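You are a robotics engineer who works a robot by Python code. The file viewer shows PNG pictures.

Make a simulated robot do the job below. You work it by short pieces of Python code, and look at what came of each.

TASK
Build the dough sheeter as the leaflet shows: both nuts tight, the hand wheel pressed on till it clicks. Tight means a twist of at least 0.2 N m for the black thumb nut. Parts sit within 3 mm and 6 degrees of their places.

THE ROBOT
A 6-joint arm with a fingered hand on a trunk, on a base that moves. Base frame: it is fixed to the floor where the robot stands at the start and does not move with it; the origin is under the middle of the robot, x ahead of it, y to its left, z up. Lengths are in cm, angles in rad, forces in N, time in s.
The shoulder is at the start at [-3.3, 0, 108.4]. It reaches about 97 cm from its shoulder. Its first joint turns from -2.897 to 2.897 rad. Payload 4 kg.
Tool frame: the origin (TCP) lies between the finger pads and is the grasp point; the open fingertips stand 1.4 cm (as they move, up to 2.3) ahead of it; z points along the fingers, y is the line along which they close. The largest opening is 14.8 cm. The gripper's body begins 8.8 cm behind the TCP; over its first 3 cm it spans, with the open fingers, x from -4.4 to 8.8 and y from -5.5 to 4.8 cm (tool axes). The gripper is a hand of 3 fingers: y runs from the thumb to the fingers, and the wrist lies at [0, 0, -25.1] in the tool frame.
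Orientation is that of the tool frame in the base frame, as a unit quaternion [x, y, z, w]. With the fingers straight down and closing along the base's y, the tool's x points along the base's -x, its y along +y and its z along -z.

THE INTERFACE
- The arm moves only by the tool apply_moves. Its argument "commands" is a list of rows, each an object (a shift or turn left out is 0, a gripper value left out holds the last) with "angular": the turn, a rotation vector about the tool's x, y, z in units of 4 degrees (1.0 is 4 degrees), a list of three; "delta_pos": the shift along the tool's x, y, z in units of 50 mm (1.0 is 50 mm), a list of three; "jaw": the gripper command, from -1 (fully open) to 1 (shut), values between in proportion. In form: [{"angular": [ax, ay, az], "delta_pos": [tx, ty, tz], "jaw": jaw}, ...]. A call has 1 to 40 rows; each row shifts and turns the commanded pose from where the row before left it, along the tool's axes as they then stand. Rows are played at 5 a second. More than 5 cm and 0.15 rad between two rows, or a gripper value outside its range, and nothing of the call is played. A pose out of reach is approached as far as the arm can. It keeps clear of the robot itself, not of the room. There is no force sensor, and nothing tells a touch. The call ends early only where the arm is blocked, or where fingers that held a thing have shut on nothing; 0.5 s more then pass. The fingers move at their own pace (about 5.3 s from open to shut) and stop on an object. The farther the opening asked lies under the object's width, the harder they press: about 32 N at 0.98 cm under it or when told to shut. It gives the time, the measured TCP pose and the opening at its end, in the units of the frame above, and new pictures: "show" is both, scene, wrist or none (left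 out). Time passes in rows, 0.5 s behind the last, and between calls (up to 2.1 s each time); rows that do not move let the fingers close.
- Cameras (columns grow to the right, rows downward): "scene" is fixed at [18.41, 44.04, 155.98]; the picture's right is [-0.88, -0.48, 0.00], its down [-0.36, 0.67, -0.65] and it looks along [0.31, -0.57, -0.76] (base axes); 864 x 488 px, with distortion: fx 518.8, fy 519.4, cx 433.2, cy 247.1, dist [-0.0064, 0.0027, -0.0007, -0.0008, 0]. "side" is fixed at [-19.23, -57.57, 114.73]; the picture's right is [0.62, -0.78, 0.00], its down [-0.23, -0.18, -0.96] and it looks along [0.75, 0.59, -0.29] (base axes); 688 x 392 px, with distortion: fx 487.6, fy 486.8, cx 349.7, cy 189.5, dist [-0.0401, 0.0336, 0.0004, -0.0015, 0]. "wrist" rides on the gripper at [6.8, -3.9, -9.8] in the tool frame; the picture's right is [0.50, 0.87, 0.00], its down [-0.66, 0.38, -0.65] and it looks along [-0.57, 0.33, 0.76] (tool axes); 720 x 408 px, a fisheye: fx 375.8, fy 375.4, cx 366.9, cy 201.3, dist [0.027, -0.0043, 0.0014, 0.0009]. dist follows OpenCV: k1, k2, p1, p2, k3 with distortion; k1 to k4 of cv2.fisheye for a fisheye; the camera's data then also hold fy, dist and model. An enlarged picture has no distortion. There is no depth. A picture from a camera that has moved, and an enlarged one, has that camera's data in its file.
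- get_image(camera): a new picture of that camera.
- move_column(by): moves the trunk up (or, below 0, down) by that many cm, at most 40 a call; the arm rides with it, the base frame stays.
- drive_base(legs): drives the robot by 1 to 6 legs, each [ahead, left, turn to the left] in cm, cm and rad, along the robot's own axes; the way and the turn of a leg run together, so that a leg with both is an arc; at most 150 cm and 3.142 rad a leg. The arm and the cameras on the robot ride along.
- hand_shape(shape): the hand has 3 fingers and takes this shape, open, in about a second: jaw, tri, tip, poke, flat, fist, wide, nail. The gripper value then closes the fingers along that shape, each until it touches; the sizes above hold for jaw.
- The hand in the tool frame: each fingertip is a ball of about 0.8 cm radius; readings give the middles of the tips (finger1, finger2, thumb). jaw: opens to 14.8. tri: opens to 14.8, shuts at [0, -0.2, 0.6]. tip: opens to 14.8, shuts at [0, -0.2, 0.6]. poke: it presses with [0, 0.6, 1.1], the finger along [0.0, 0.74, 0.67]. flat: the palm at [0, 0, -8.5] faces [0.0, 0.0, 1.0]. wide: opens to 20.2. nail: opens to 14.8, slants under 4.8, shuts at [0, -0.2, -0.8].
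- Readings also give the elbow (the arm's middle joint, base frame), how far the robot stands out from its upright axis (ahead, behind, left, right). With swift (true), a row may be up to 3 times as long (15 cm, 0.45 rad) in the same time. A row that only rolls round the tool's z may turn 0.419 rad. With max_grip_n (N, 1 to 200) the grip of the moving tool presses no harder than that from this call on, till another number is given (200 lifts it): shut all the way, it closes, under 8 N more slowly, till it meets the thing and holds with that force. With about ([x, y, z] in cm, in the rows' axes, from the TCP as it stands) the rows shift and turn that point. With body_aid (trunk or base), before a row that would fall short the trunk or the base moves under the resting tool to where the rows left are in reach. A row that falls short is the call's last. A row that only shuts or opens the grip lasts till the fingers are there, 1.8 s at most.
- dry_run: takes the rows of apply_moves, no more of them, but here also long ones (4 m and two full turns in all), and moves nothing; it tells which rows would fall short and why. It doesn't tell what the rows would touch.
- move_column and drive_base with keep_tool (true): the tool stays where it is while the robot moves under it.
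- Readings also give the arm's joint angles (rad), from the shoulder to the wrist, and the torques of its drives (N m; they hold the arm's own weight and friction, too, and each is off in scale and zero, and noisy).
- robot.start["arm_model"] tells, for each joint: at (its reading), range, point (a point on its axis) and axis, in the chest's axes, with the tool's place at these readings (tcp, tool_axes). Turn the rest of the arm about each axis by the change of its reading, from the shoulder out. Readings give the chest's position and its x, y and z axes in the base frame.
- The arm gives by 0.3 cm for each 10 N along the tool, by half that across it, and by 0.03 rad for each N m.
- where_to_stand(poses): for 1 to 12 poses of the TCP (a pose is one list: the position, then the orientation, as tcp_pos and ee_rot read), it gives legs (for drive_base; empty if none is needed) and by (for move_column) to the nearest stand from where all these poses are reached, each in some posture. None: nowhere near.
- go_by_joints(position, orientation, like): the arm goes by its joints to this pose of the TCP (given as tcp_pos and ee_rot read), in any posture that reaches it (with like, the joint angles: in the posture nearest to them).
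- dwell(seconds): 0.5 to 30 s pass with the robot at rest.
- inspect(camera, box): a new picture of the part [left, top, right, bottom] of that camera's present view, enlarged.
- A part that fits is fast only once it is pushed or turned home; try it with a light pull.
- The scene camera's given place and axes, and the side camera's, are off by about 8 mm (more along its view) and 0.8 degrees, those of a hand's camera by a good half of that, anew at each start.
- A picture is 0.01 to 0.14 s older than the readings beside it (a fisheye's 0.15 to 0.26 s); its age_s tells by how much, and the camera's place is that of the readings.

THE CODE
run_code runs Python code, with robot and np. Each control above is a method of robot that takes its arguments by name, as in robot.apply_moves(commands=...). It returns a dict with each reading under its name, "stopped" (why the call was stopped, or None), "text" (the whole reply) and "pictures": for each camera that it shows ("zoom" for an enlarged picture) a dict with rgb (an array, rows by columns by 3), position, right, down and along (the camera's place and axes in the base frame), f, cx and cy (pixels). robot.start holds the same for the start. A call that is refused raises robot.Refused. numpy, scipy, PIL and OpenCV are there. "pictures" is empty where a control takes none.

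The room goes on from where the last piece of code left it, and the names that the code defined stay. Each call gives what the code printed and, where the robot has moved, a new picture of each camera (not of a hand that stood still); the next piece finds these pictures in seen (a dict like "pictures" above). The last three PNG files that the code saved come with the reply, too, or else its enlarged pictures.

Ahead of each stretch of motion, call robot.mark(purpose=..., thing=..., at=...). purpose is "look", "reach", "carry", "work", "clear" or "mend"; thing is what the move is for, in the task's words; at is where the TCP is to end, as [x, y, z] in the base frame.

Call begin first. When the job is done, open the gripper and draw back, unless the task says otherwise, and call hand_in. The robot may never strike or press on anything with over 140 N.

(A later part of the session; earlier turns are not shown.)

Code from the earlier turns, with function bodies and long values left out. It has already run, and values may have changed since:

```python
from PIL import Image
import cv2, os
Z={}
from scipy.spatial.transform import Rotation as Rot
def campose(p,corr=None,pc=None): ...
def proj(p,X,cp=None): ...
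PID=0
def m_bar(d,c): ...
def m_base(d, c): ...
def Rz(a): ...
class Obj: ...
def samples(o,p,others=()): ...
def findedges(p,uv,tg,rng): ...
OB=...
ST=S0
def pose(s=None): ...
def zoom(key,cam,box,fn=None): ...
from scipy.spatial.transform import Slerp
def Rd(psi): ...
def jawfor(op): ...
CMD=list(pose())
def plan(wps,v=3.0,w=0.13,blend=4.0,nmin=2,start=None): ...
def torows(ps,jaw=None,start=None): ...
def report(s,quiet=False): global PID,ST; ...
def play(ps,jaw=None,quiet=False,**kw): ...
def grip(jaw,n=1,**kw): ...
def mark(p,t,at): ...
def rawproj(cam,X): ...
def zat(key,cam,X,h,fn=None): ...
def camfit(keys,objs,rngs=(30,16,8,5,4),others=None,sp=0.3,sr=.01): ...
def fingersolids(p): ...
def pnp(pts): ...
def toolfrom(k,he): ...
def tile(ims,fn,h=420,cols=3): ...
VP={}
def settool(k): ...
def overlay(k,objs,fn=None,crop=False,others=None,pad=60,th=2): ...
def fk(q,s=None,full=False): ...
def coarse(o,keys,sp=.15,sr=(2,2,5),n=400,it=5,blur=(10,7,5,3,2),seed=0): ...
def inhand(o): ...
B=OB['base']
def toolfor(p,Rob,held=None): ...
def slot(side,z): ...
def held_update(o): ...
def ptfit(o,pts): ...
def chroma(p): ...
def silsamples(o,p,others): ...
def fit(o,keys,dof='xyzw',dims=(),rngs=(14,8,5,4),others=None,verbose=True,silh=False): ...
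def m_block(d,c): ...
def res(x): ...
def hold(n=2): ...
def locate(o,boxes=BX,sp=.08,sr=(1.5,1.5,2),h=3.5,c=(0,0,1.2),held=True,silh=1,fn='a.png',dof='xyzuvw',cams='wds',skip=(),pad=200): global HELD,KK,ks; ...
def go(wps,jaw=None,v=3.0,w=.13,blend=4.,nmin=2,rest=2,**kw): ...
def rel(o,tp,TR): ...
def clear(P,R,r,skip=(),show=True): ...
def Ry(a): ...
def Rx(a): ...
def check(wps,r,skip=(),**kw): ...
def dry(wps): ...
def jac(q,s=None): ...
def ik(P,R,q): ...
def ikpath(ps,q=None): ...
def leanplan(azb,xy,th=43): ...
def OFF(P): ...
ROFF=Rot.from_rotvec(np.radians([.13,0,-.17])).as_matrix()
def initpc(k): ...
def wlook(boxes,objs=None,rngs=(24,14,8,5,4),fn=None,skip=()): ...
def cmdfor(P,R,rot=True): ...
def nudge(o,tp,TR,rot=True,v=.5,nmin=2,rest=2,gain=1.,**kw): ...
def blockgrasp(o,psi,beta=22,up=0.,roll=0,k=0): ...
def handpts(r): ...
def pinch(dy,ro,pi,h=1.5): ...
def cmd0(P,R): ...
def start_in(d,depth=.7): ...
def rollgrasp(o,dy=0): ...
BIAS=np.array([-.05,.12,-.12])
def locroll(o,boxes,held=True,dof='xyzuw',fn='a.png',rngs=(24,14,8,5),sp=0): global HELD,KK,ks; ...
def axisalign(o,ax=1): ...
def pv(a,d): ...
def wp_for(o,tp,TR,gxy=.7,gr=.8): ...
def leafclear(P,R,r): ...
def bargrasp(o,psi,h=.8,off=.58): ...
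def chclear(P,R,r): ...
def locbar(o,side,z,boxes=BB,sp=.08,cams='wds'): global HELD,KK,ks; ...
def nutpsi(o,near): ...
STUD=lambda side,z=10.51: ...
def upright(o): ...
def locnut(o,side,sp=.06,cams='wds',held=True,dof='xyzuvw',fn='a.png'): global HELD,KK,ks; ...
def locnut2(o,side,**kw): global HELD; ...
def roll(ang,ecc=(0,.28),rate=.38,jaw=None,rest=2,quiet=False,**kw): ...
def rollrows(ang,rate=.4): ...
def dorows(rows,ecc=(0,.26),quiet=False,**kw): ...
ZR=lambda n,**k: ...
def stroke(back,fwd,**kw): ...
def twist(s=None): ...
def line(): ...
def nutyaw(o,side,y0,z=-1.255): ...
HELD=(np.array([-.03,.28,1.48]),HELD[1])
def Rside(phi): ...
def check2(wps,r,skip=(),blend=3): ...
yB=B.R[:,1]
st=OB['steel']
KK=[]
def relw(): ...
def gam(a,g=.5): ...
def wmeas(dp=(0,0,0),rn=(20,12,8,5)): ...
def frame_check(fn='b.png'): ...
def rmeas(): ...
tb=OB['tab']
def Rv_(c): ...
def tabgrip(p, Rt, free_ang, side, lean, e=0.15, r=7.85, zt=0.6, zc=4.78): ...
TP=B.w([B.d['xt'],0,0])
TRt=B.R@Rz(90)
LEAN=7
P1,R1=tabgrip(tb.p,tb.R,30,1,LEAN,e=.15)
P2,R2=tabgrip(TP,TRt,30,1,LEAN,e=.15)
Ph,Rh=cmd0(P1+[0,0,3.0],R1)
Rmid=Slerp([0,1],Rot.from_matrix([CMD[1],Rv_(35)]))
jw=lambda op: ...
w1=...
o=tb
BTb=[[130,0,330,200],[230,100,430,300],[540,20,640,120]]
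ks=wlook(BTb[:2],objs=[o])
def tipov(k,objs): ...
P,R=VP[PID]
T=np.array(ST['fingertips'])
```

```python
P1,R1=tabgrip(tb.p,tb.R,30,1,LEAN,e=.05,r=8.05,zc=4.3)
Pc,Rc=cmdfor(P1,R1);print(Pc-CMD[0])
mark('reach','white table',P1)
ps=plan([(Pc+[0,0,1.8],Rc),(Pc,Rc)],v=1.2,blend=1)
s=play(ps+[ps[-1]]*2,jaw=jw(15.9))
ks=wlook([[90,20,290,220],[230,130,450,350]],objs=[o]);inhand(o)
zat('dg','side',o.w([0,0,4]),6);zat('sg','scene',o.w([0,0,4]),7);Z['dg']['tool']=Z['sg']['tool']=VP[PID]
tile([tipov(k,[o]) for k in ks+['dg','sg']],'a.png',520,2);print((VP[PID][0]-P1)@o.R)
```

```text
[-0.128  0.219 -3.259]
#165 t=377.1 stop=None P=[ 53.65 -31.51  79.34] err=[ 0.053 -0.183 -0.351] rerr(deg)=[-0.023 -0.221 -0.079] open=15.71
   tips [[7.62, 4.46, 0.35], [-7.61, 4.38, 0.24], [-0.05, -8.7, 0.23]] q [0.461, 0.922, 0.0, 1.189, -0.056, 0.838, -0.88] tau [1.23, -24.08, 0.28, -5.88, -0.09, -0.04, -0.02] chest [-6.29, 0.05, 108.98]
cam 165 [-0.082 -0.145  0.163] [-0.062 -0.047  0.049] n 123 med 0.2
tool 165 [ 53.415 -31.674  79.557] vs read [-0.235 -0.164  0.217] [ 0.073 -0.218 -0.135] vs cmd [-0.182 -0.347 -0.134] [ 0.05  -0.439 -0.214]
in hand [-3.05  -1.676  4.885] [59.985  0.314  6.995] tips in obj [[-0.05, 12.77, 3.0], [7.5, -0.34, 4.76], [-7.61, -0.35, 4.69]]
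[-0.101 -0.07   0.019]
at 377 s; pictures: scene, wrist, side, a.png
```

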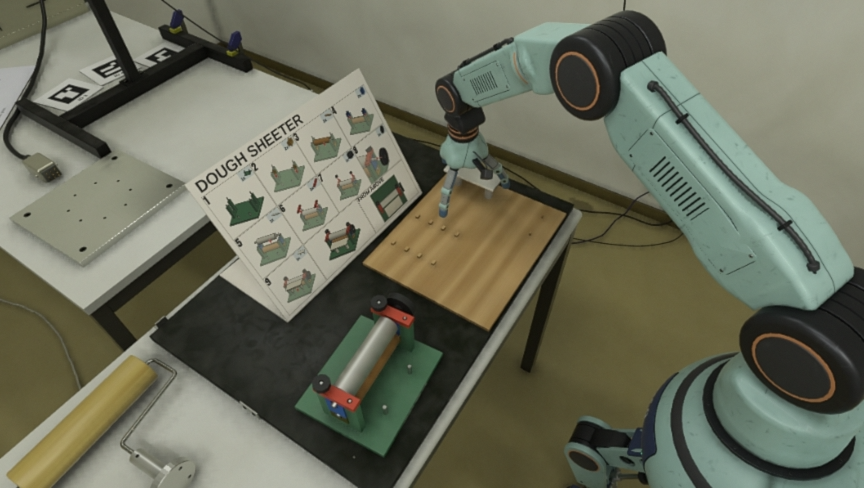

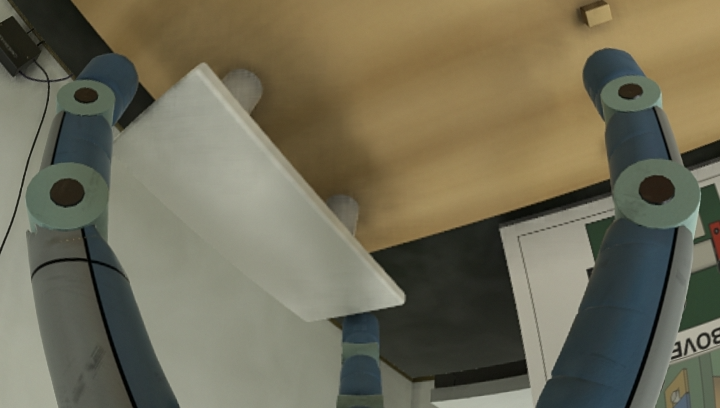

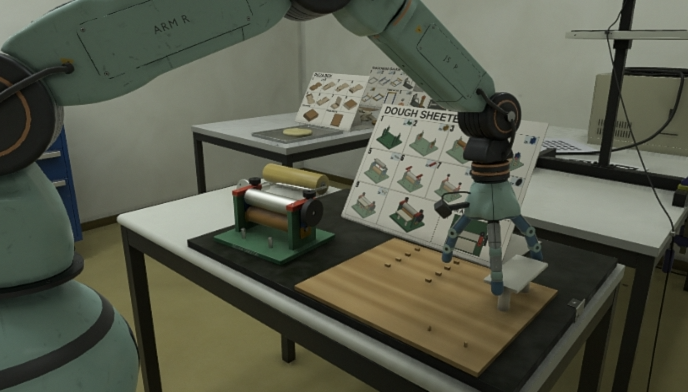

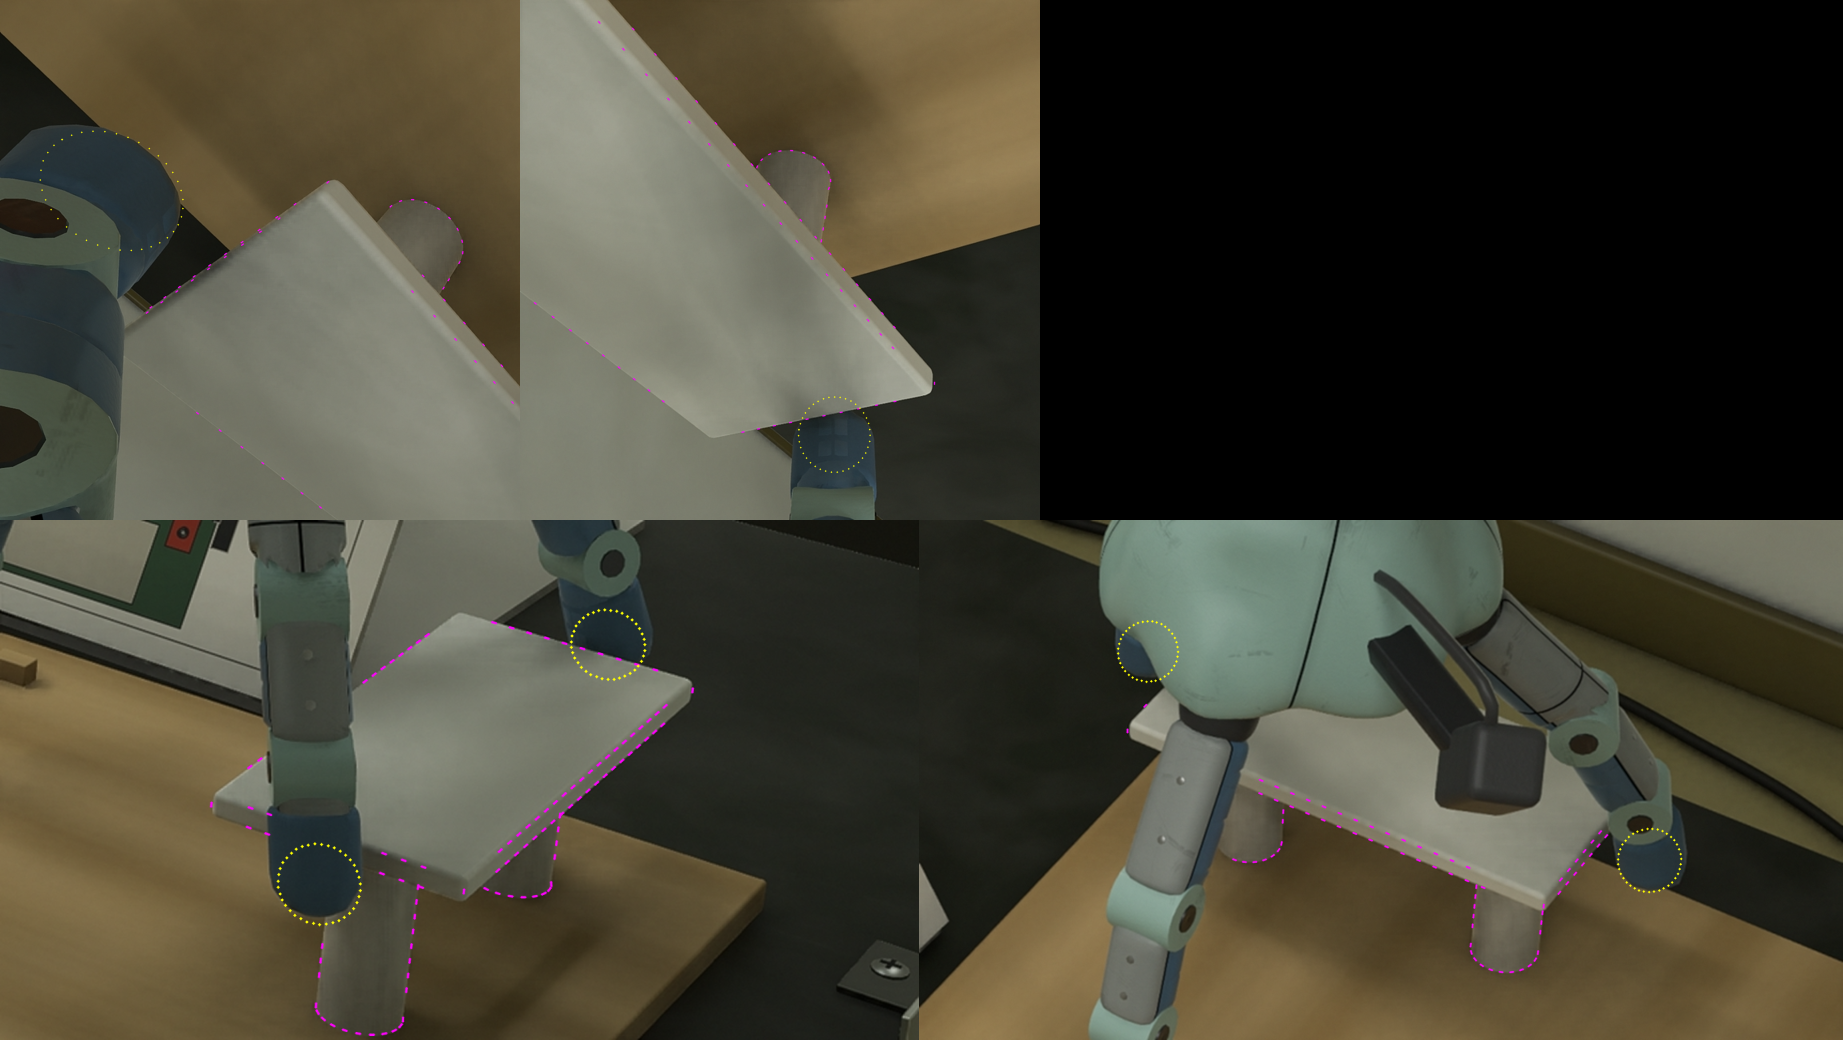

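```python
mark('reach','white table',P1)
dv=o.R@np.array([.05,0,0])
rows=torows([(CMD[0]+dv,CMD[1])]*7,None)
for r_,op in zip(rows,(15.2,14.7,14.3,13.9,13.5,13.5,13.5)): r_['jaw']=jw(op)
s=robot.apply_moves(commands=rows,max_grip_n=14);CMD[0]=CMD[0]+dv;report(s,False)
BTb=[[90,20,290,220],[230,130,450,350]]
def tabmeas(fn='a.png',h=(6,7),rn=(20,12,8,5),boxes=None,held=False,sp=0):
    # table from the fixed cameras; tool from the wrist camera relative to the table
    global ks,HELD
    P,R=pose();P=P+OFF(P)
    if held: o.p=P+R@HELD[0];o.R=R@HELD[1]
    zat('dg','side',o.w([0,0,2.8]),h[0]);zat('sg','scene',o.w([0,0,3]),h[1]);Z['dg']['tool']=Z['sg']['tool']=(P,R)
    if sp: coarse(o,['dg','sg'],sp=sp,sr=(2,2,2))
    fit(o,['dg','sg'],'xyzuvw',rngs=rn)
    ks=wlook(boxes or BTb,objs=[o],rngs=(40,24,14,8,5,4));HELD=inhand(o)
    tile([tipov(k,[o]) for k in ks+['dg','sg']],fn,520,2)
tabmeas()
```

```text
#166 t=379.7 stop=None P=[ 53.7  -31.46  79.38] err=[ 0.053 -0.13  -0.311] rerr(deg)=[ 0.134 -0.184 -0.082] open=13.98
   tips [[6.04, 3.54, 1.04], [-6.98, 4.06, 0.55], [-0.01, -7.73, 0.59]] q [0.461, 0.922, 0.0, 1.187, -0.056, 0.84, -0.878] tau [1.53, -23.44, 0.41, -6.86, 0.04, -0.03, -0.02] chest [-6.29, 0.05, 108.98]
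p [ 53.322 -35.67   75.149] yaw,pitch,roll [-3.756 -0.1   -1.287] {} n 178 med 0.49 sd [0.011 0.012 0.009 0.002 0.002 0.002]
cam 166 [-0.077 -0.113  0.259] [ 0.49  -0.296 -0.469] n 105 med 0.17
tool 166 [ 53.491 -31.706  79.606] vs read [-0.209 -0.246  0.226] [ 0.45  -0.399 -0.658] vs cmd [-0.156 -0.376 -0.085] [ 0.584 -0.583 -0.74 ]
in hand [-3.021 -1.648  4.876] [60.397  0.276  5.166] tips in obj [[0.02, 10.74, 2.88], [6.9, -0.23, 4.4], [-6.8, -0.0, 4.27]]
at 380 s; pictures: scene, wrist, side, a.png
```

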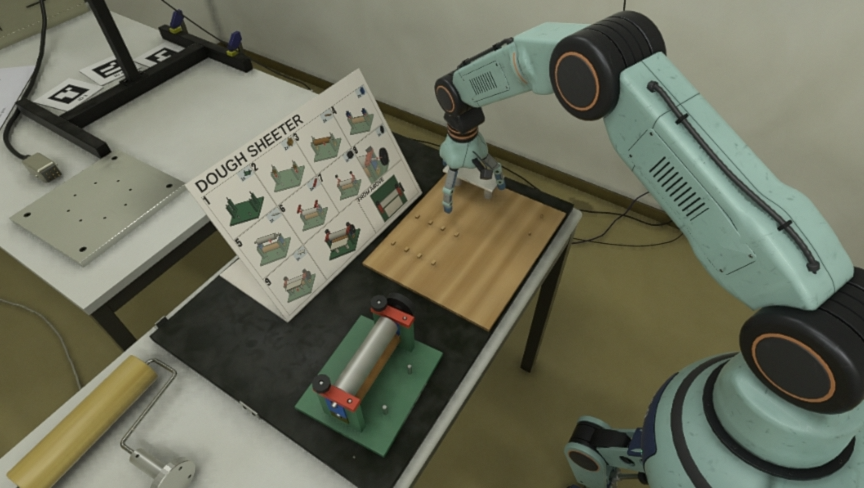

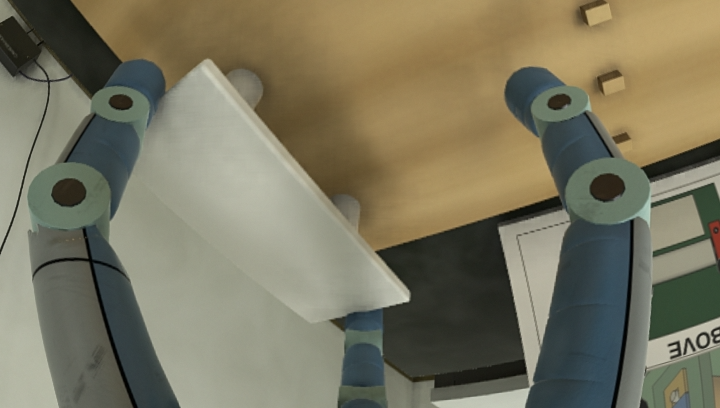

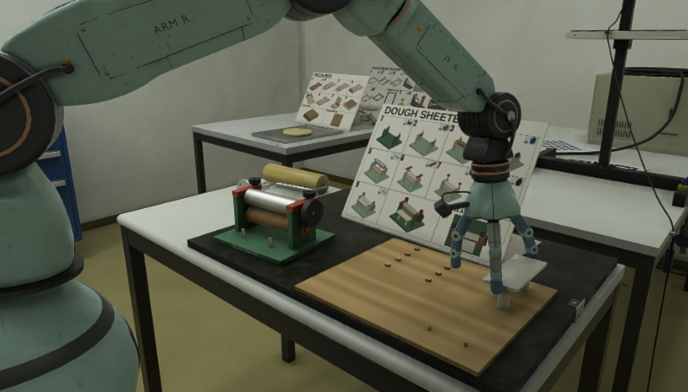

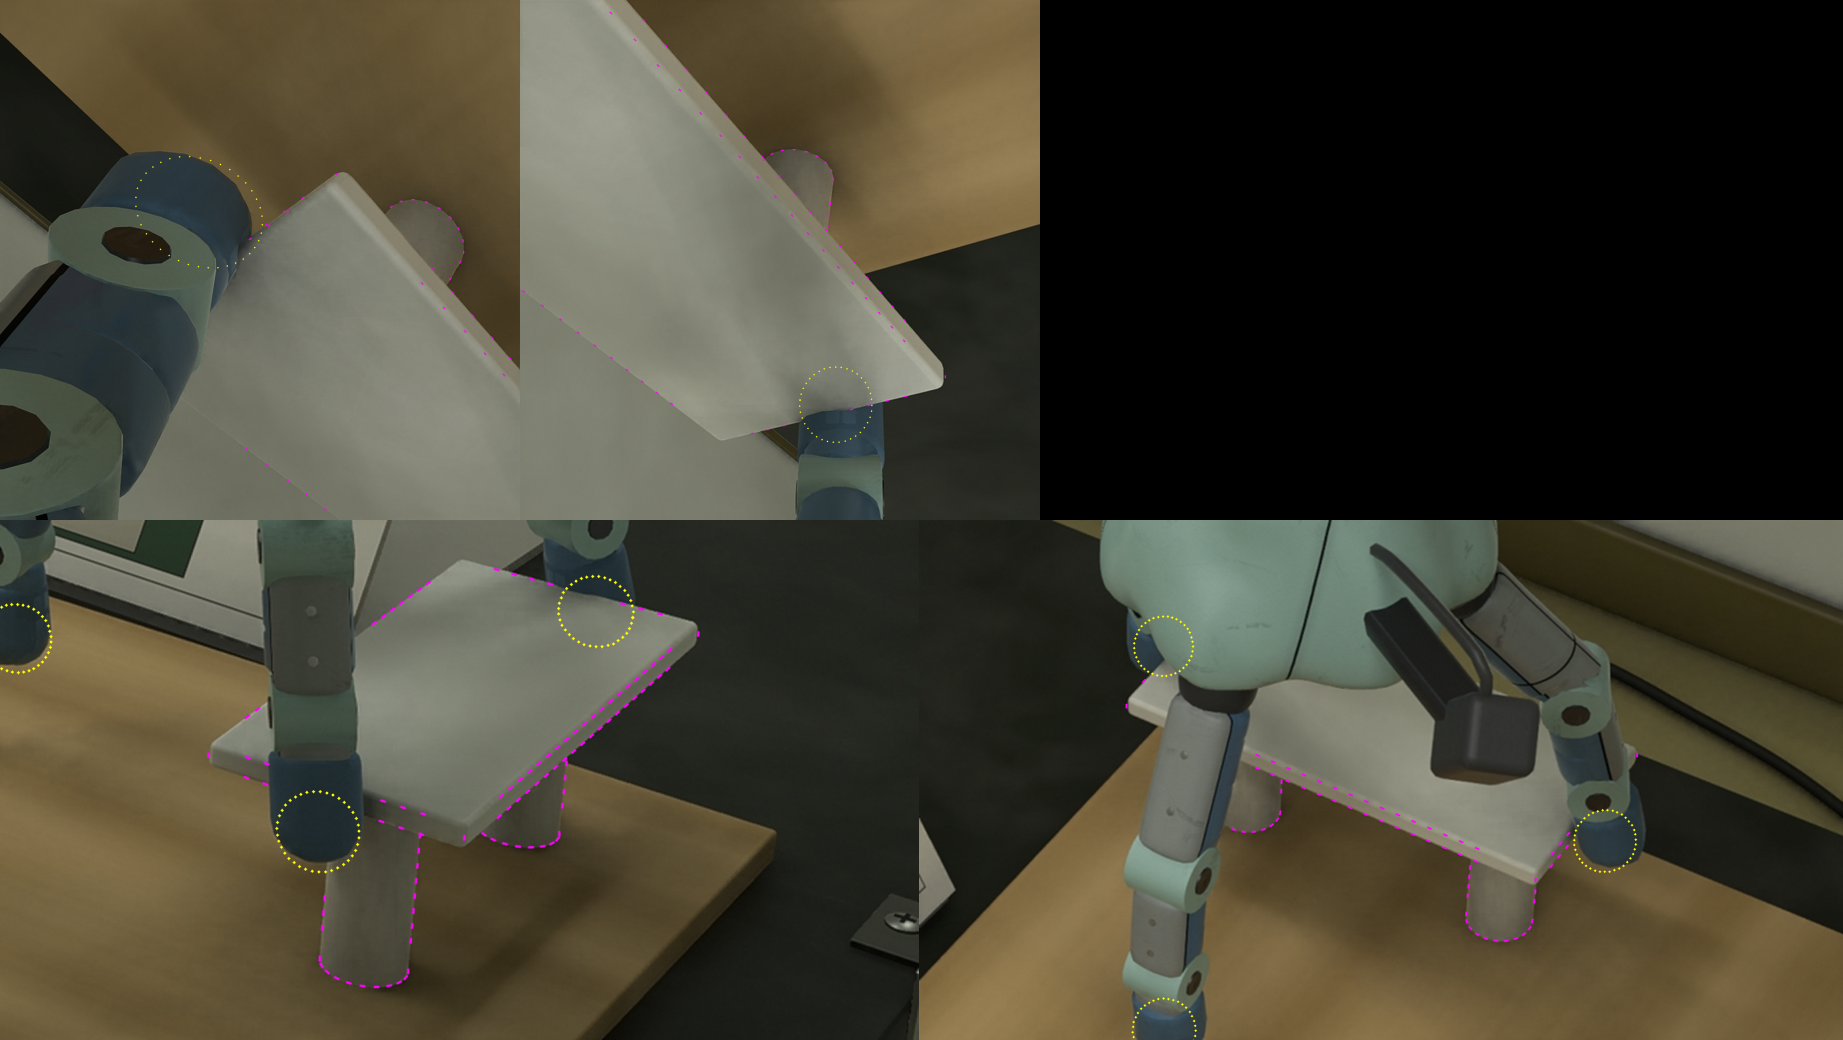

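```python
mark('carry','white table',P2+[0,0,3])
s=go([(CMD[0]+[0,0,1.2],None)],jaw=jw(13.5),v=.6,rest=2)
tabmeas(held=True,rn=(30,20,12,8,5))
```

```text
#167 t=381.6 stop=None P=[ 53.73 -31.44  80.59] err=[ 0.083 -0.11  -0.301] rerr(deg)=[ 0.134 -0.184 -0.082] open=13.58
   tips [[4.44, 2.57, 1.08], [-6.43, 4.25, 0.63], [0.01, -7.69, 0.66]] q [0.463, 0.901, 0.0, 1.19, -0.052, 0.857, -0.883] tau [1.33, -24.15, 0.33, -6.71, -0.11, -0.05, 0.0] chest [-6.29, 0.05, 108.98]
p [ 53.392 -35.271  76.292] yaw,pitch,roll [-1.74   0.344 -0.036] {} n 174 med 0.5 sd [0.011 0.013 0.01  0.002 0.002 0.002]
cam 167 [-0.124 -0.133  0.184] [ 0.022 -0.186  0.433] n 107 med 0.2
tool 167 [ 53.443 -31.621  80.77 ] vs read [-0.287 -0.181  0.18 ] [ 0.003 -0.355  0.213] vs cmd [-0.204 -0.291 -0.121] [ 0.137 -0.539  0.131]
in hand [-2.731 -1.434  4.885] [61.587  0.563  6.876] tips in obj [[0.07, 8.61, 2.8], [6.72, -0.03, 4.36], [-6.85, -0.06, 4.2]]
at 382 s; pictures: scene, wrist, side, a.png
```

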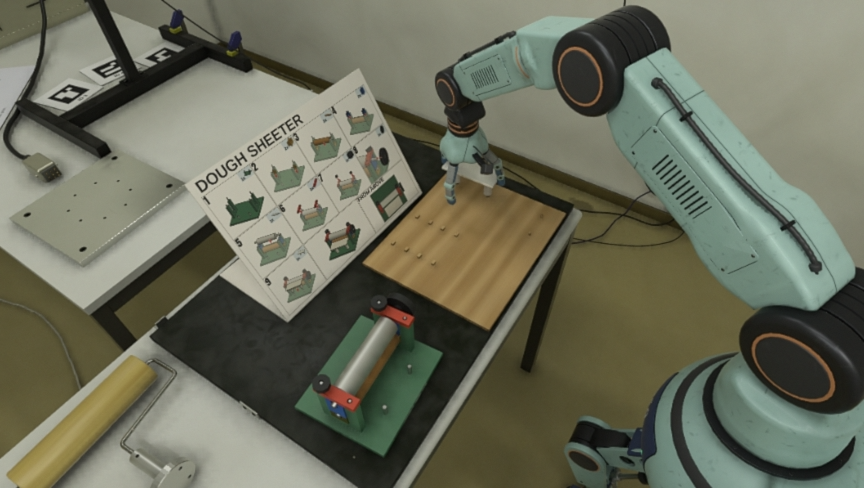

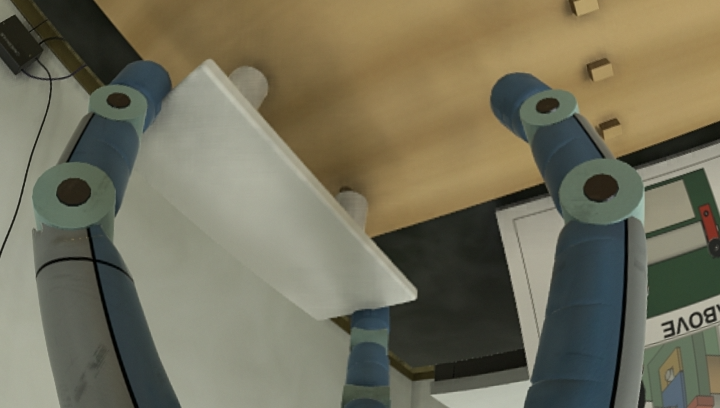

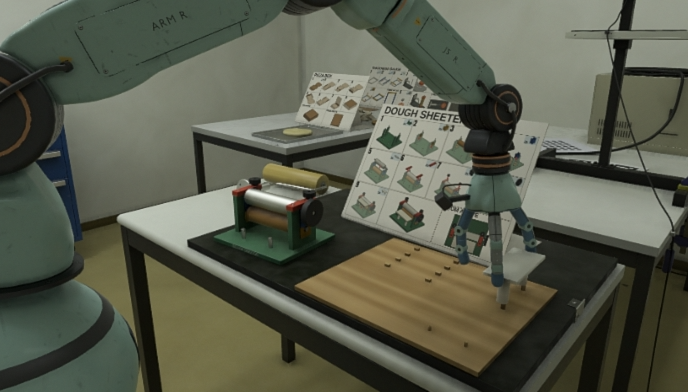

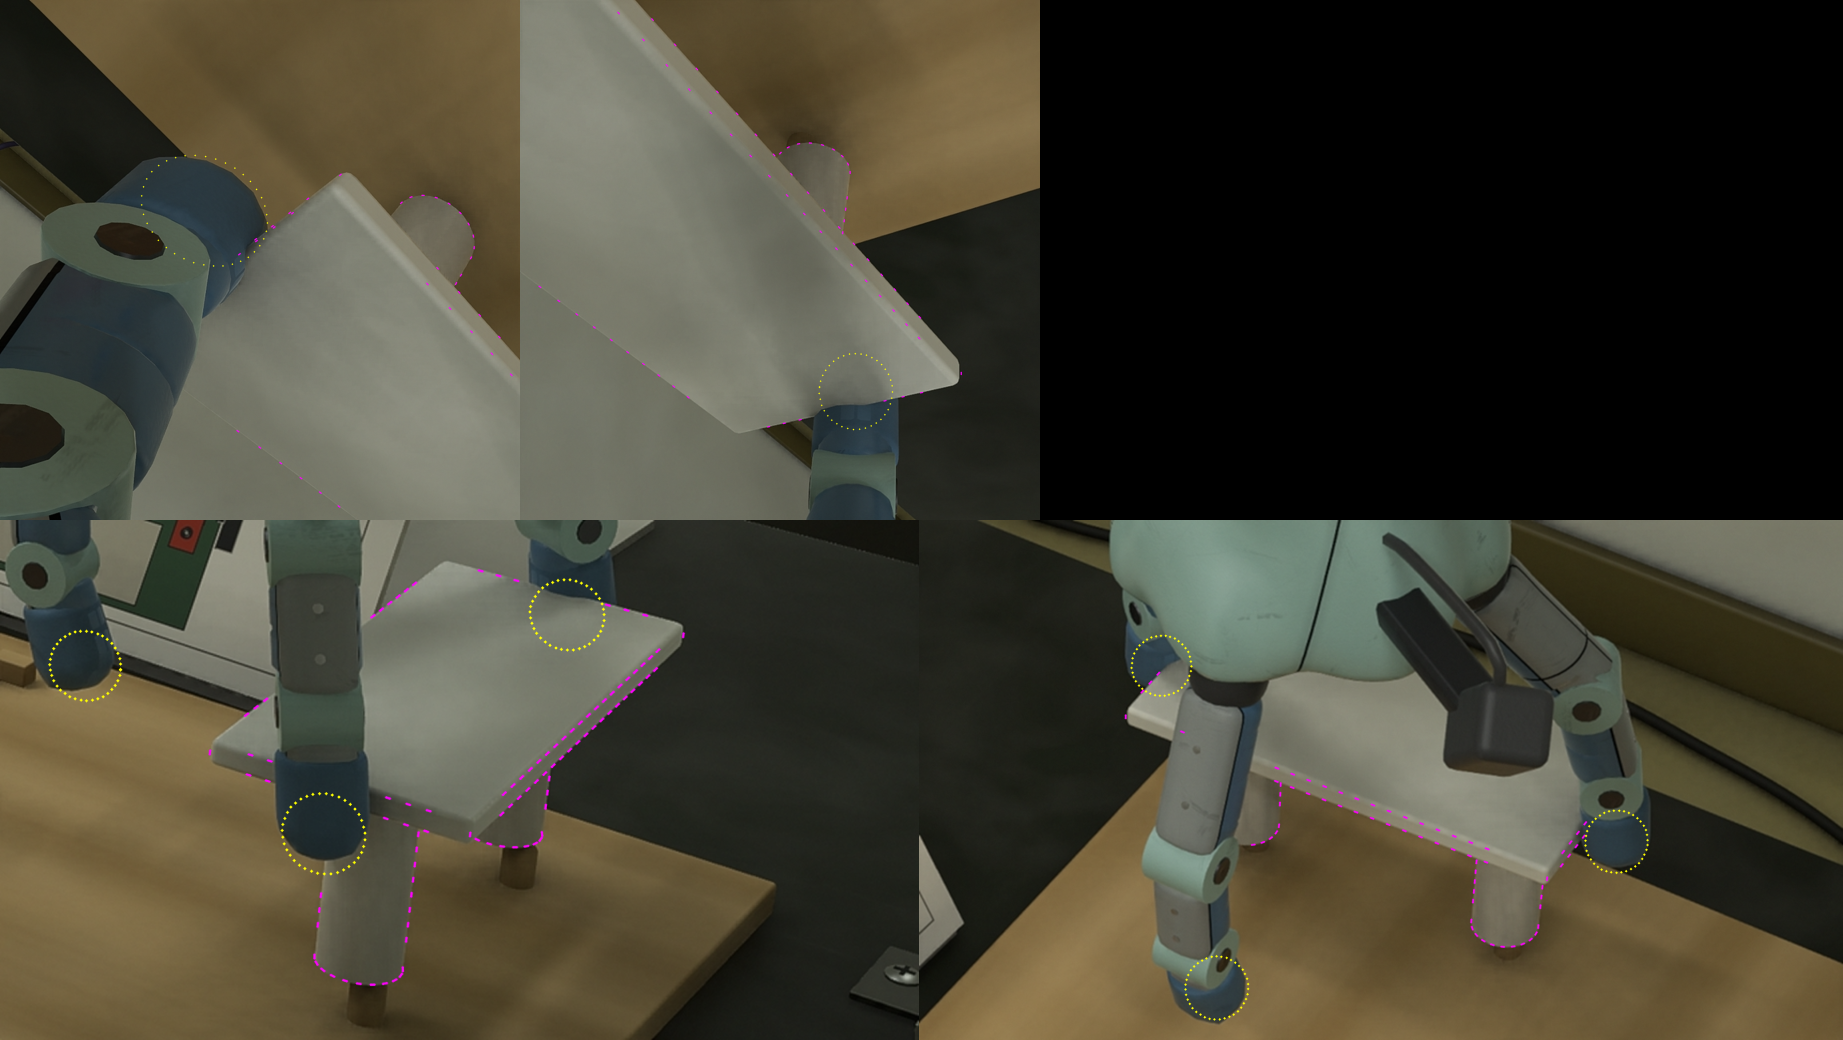

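```python
s=robot.get_image(camera='wrist');print(s['text'][:400])
tabmeas(rn=(30,20,12,8,5))
```

```text
taken
p [ 53.391 -35.272  76.294] yaw,pitch,roll [-1.742  0.352 -0.05 ] {} n 174 med 0.52 sd [0.011 0.012 0.01  0.002 0.002 0.002]
cam 167 [-0.124 -0.131  0.183] [ 0.009 -0.182  0.433] n 107 med 0.2
tool 167 [ 53.443 -31.621  80.77 ] vs read [-0.287 -0.181  0.18 ] [-0.011 -0.351  0.214] vs cmd [-0.205 -0.291 -0.121] [ 0.124 -0.534  0.132]
in hand [-2.731 -1.434  4.884] [61.584  0.566  6.875] tips in obj [[0.07, 8.61, 2.79], [6.72, -0.03, 4.36], [-6.85, -0.06, 4.19]]
at 382 s; pictures: a.png
```

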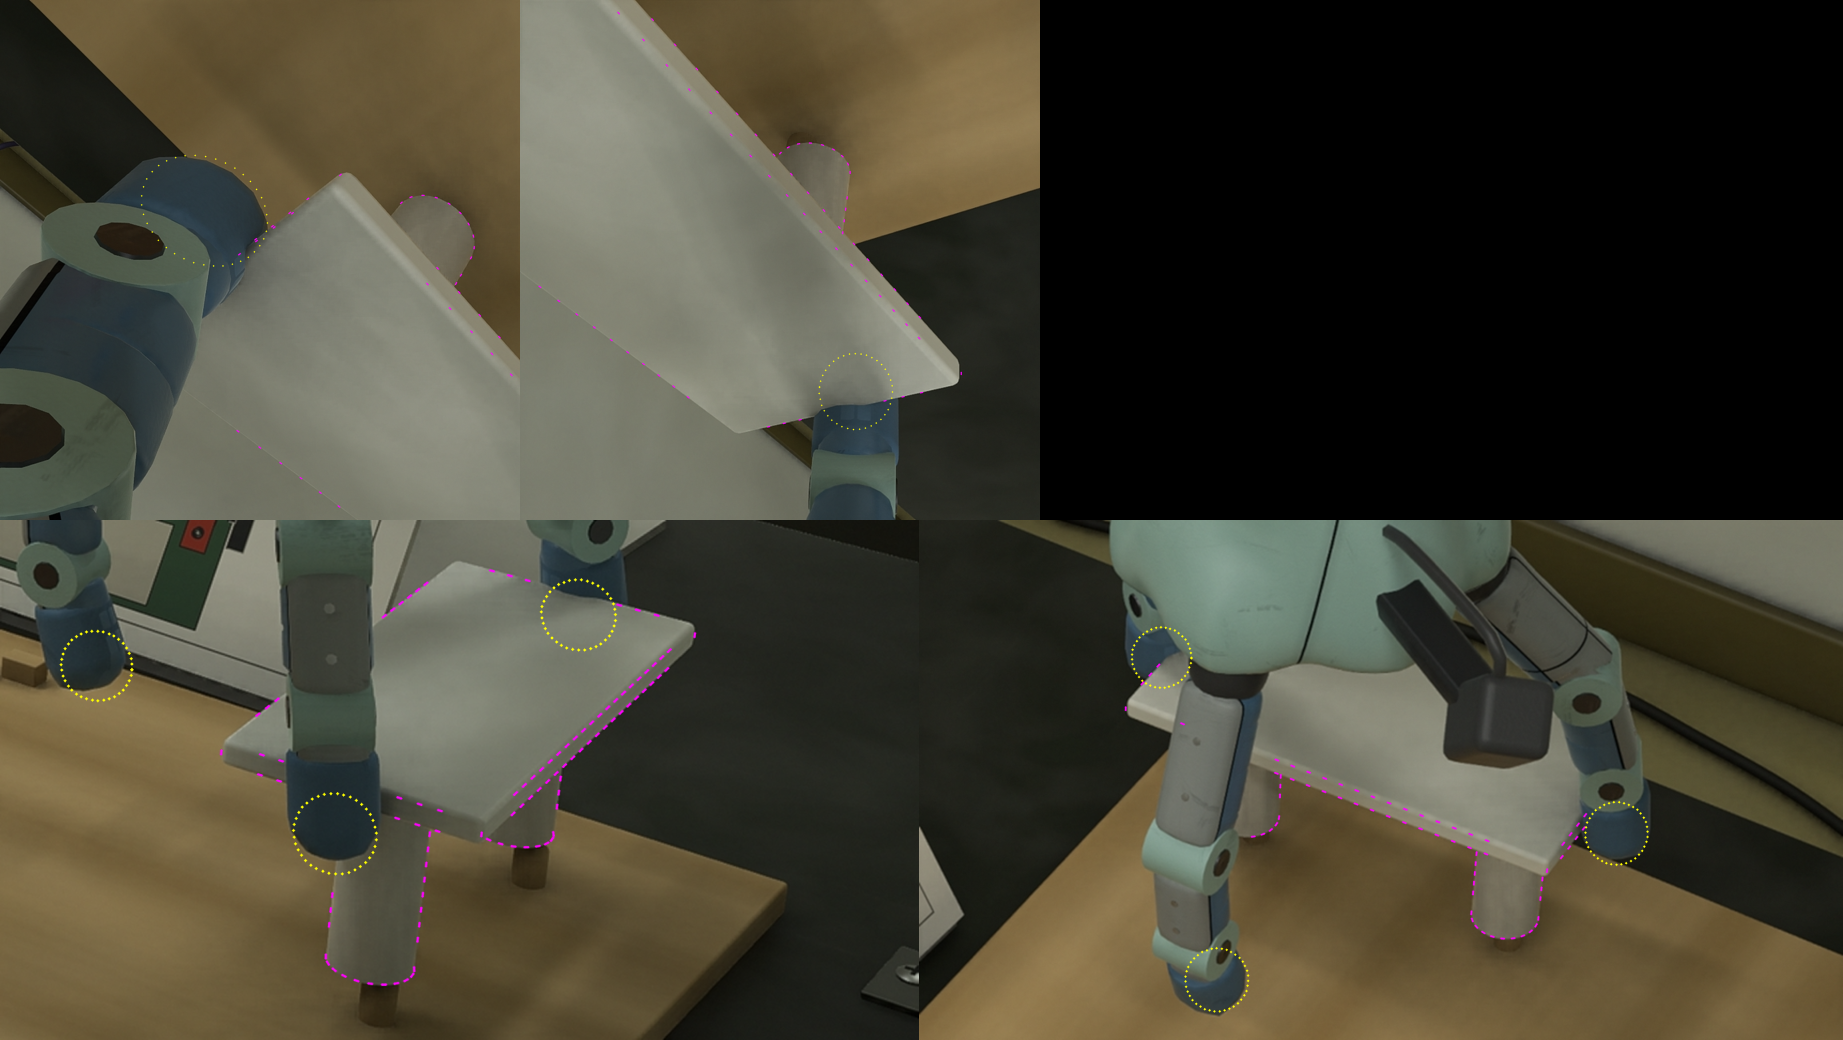

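```python
Rs=Slerp([0,1],Rot.from_matrix([o.R,TRt]))
tw=[(o.p+[0,0,2.4],o.R),(np.array([40.5,-6,79.]),Rs(.85).as_matrix()),(B.w([-7.3,-2.5,3.4]),TRt),(B.w([-5.3,0,2.9]),TRt)]
w2=[cmd0(*toolfor(p,R)) for p,R in tw];w2[0]=(CMD[0]+[0,0,2.4],CMD[1])
ps=plan(w2,v=2.4,w=.1,blend=3);print(len(ps));ikpath(ps)
def tabclear(p,R):
    pts=np.array([[x,y,z] for x in np.linspace(-6.2,6.2,13) for y in(-2.77,0,2.77) for z in(4.62,5.08)]+[[g*3.97+.9*np.cos(a),.9*np.sin(a),0] for g in(1,-1) for a in np.linspace(0,6.28,9)])
    W=p+pts@R.T;out={}
    for n,q in OB.items():
        if n=='tab': continue
        L=(W-q.p)@q.R;best=min((L@N.T-d).max(1).min() for N,d in q.m(q.d,np.array([9.,7,50]))[1])
        if best<1.5: out[n]=round(float(best),2)
    return out
for p,R in ps[-14:]:
    Pv=p+OFF(p)+BIAS;Rv=ROFF@R
    print(p.round(1),clear(Pv,Rv,7.75,skip=['tab']),tabclear(Pv+Rv@HELD[0],Rv@HELD[1]))
print(min(leafclear(p,R,7.8) for p,R in ps),min(chclear(p,R,7.8) for p,R in ps));dry(w2)
```

```text
26
end q [-0.35  0.43  0.    2.14 -0.28  0.32 -1.5 ] limit margin 0.29 min|q6| 0.24 max step 0.11 err 0.01
[ 40.9 -11.2  83.4] {'zmin': 81.12} {}
[39.8 -9.4 83.4] {'zmin': 81.12} {}
[38.6 -7.6 83.4] {'zmin': 81.13} {}
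[37.6 -5.7 83.4] {'zmin': 81.13} {}
[37.1 -3.6 83.4] {'zmin': 81.12} {}
[36.9 -1.3 83.4] {'zmin': 81.11} {'wh': 0.89}
[36.9  1.  83.4] {'zmin': 81.09} {'b2': 0.14, 'wh': 1.19, 'base': 0.14}
[36.8  3.4 83.3] {'zmin': 81.07} {'b2': 0.55, 'base': 0.55}
[36.8  5.7 83.3] {'zmin': 81.06} {'b2': 0.84, 'base': 0.84}
[36.7  8.  83.3] {'zmin': 81.04} {'b2': 0.99, 'base': 0.99}
[36.7 10.3 83.3] {'zmin': 81.02} {'b2': 1.01, 'base': 1.03}
[37.3 12.4 83.1] {'zmin': 80.86} {'b2': 0.35, 'base': 0.35}
[38.1 13.7 82.9] {'b1': 1.33, 'b2': 1.43, 'base': 1.28, 'zmin': 80.63} {'u1': 1.45, 'u2': 1.37, 'b1': 1.45, 'b2': 0.27, 'steel': 1.27, 'base': 0.57}
[38.6 14.3 82.8] {'b1': 0.65, 'b2': 0.99, 'base': 0.71, 'zmin': 80.51} {'u1': 0.98, 'u2': 0.89, 'b1': 0.86, 'b2': 0.86, 'steel': 0.79, 'base': 0.9}
4.2 3.63
every row is in reach
at 382 s; pictures: scene, wrist, side
```

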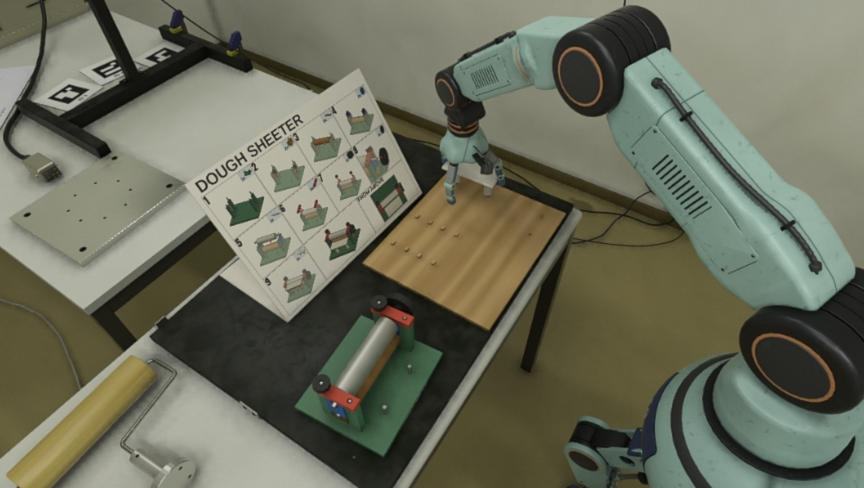

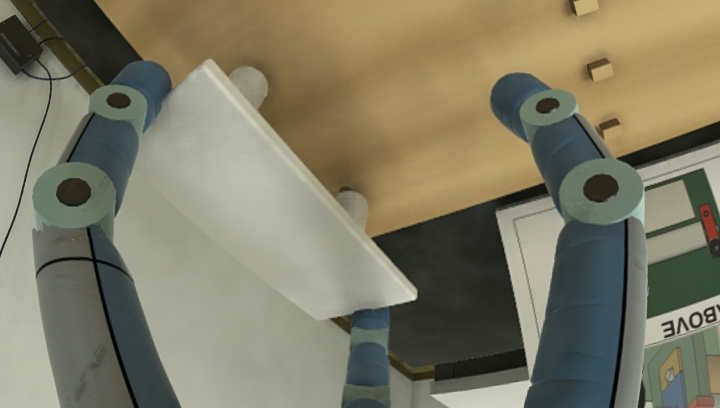

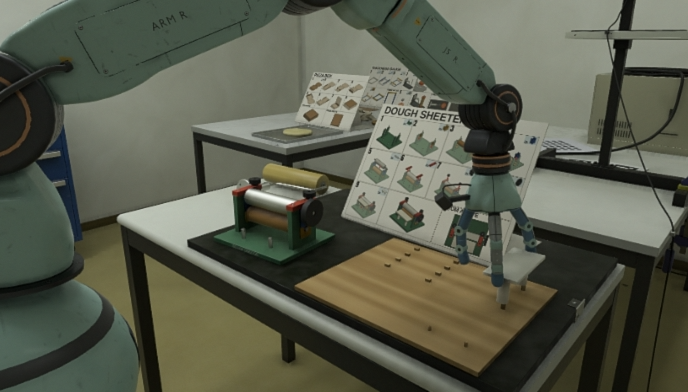

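```python
tw=[(o.p+[0,0,2.4],o.R),(np.array([39.3,-7,79.]),Rs(.95).as_matrix()),(B.w([-8.7,-.3,3.4]),TRt),(B.w([-5.9,0,3.0]),TRt)]
w2=[cmd0(*toolfor(p,R)) for p,R in tw];w2[0]=(CMD[0]+[0,0,2.4],CMD[1])
m={}
for p,R in plan(w2,v=.7,w=.03,blend=3):
    Pv=p+OFF(p)+BIAS;Rv=ROFF@R
    for k,v in tabclear(Pv+Rv@HELD[0],Rv@HELD[1]).items(): m[k]=min(m.get(k,9),v)
print(m);assert min(m.values())>.75
ps=plan(w2,v=2.4,w=.1,blend=3);ikpath(ps)
mark('carry','white table',toolfor(TP,TRt)[0])
s=play(ps+[ps[-1]]*2,jaw=jw(13.5))
tabmeas(held=True,rn=(20,12,8,5),sp=.2);rel(o,TP,TRt)
```

```text
{'base': 1.0, 'b1': 0.86, 'b2': 0.79, 'u2': 1.49, 'steel': 1.39}
end q [-0.35  0.42  0.    2.16 -0.29  0.31 -1.48] limit margin 0.25 min|q6| 0.21 max step 0.13 err 0.01
#168 t=388.4 stop=None P=[38.01 14.04 82.56] err=[ 0.015 -0.238 -0.326] rerr(deg)=[-0.058 -0.116 -0.287] open=13.69
   tips [[5.19, 2.94, 0.94], [-6.48, 4.29, 0.61], [0.0, -7.58, 0.61]] q [-0.349, 0.424, 0.0, 2.161, -0.302, 0.295, -1.468] tau [-1.44, -16.1, 0.06, -3.79, -0.03, -0.11, -0.05] chest [-6.3, 0.06, 108.98]
p [41.677 13.885 78.241] yaw,pitch,roll [91.213 -0.641  1.959] {} n 182 med 0.75 sd [0.019 0.023 0.012 0.003 0.003 0.003]
cam 168 [ 0.112 -0.227  0.139] [0.18  0.625 0.848] n 110 med 0.47
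tool 168 [38.011 13.674 82.636] vs read [ 0.001 -0.366  0.076] [0.348 0.615 0.769] vs cmd [ 0.017 -0.604 -0.249] [0.29  0.499 0.483]
in hand [-2.782 -1.499  4.777] [60.479  0.223  8.326] tips in obj [[-0.08, 9.58, 2.48], [6.84, 0.25, 4.2], [-6.68, 0.03, 4.18]]
off target [-0.601 -0.226  2.754] deg [ 0.648  1.956 -0.397]
at 388 s; pictures: scene, wrist, side, a.png
```

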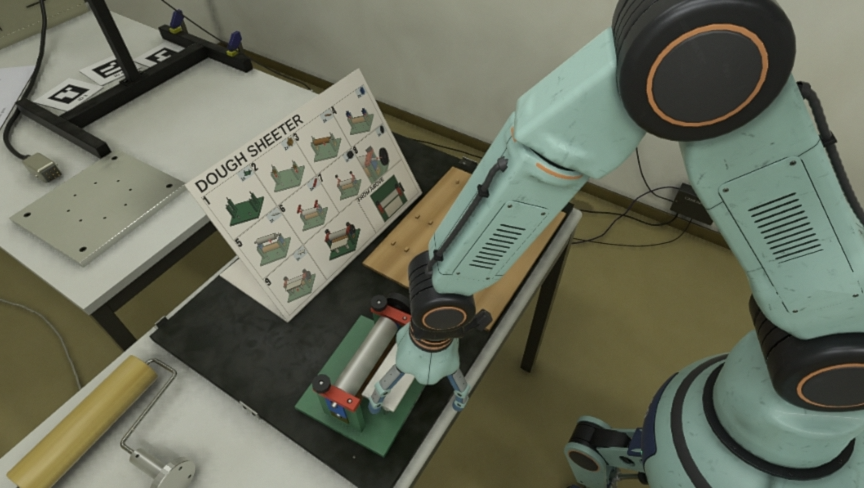

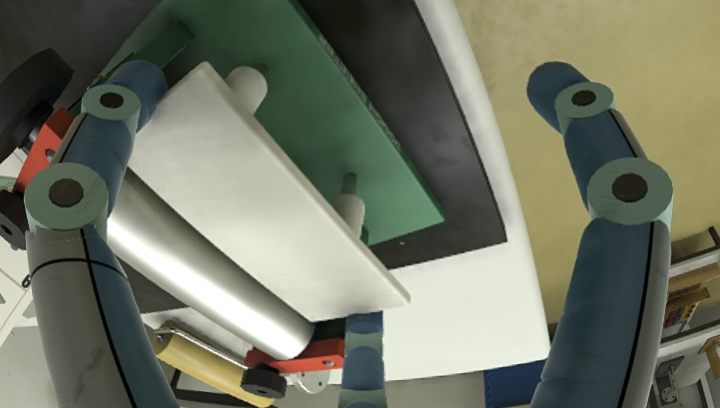

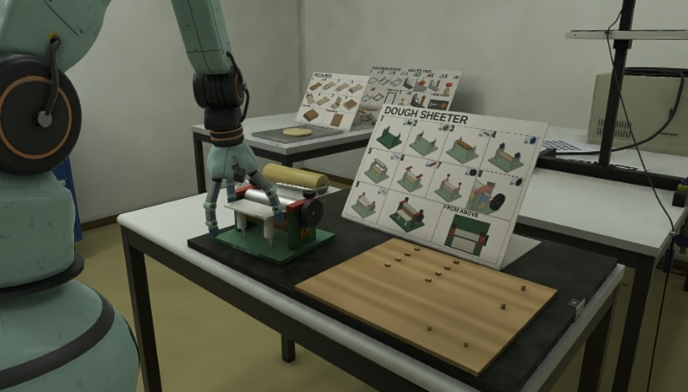

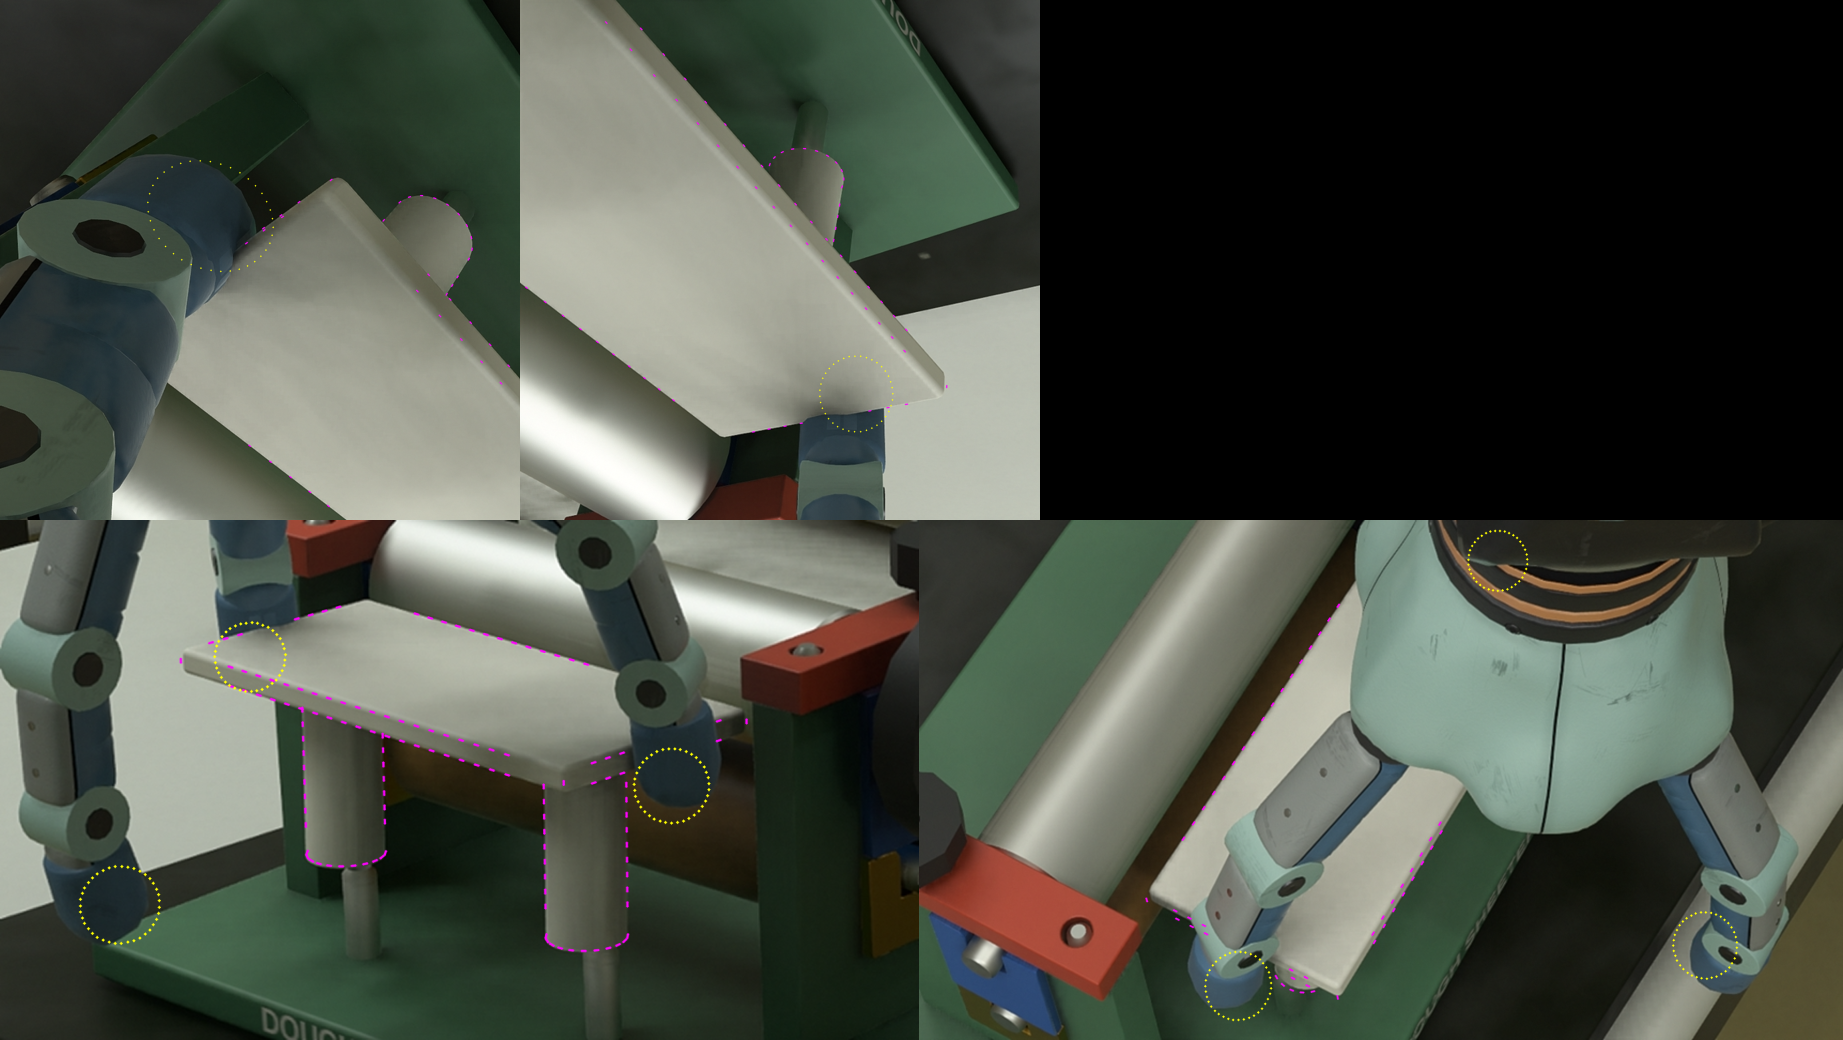

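```python
JT=jw(12.2)
dv=B.R@np.array([.5,.25,-.05])
s=go([(CMD[0]+dv,None)],jaw=JT,v=.3,rest=4,max_grip_n=8)
def tabmeas2(fn='a.png',dp=None,rn=(20,12,8,5),sp=0):
    global ks,HELD,KK
    P,R=pose();P=P+OFF(P)
    if dp is not None: o.p=o.p+dp
    KK=[zat('dg','side',o.w([0,0,2.]),5.2),zat('sg','scene',o.w([2.5,0,4]),4.5)]
    for k in KK: Z[k]['tool']=(P,R)
    if sp: coarse(o,KK,sp=sp,sr=(2,2,2))
    fit(o,KK,'xyzuvw',rngs=rn);rel(o,TP,TRt)
    for g in(1,-1): print('leg',g,(o.w([g*o.d['s']/2,0,0])-B.w([B.d['xt'],g*B.d['st']/2,0]))@B.R)
    ks=wlook(BTb,objs=[o],rngs=(40,24,14,8,5,4));HELD=inhand(o)
    tile([tipov(k,[o,B]) for k in ks+KK],fn,520,2)
tabmeas2(dp=dv,sp=.2)
```

```text
#169 t=390.2 stop=None P=[38.59 14.34 82.53] err=[ 0.103 -0.202 -0.306] rerr(deg)=[-0.058 -0.116 -0.287] open=13.56
   tips [[5.33, 3.13, 0.94], [-6.94, 4.07, 0.62], [-0.04, -7.67, 0.63]] q [-0.353, 0.433, 0.0, 2.142, -0.295, 0.307, -1.473] tau [-1.23, -16.41, 0.1, -3.96, -0.02, -0.14, 0.01] chest [-6.29, 0.05, 108.98]
p [42.451 14.168 78.269] yaw,pitch,roll [90.043 -0.937 -0.132] {} n 173 med 0.8 sd [0.015 0.014 0.01  0.002 0.003 0.002]
off target [0.18  0.035 2.783] deg [ 0.935 -0.145 -1.579]
leg 1 [0.29  0.026 2.848]
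leg -1 [0.071 0.045 2.718]
cam 169 [-0.089 -0.258  0.058] [ 0.292 -0.548 -0.079] n 109 med 0.43
tool 169 [38.605 13.96  82.633] vs read [ 0.015 -0.38   0.103] [ 0.477 -0.509 -0.15 ] vs cmd [ 0.118 -0.582 -0.203] [ 0.42  -0.624 -0.437]
in hand [-2.879 -1.502  4.831] [60.197  0.079  7.353] tips in obj [[-0.07, 9.85, 2.65], [6.85, -0.21, 4.28], [-6.77, -0.06, 4.23]]
at 390 s; pictures: scene, wrist, side, a.png
```

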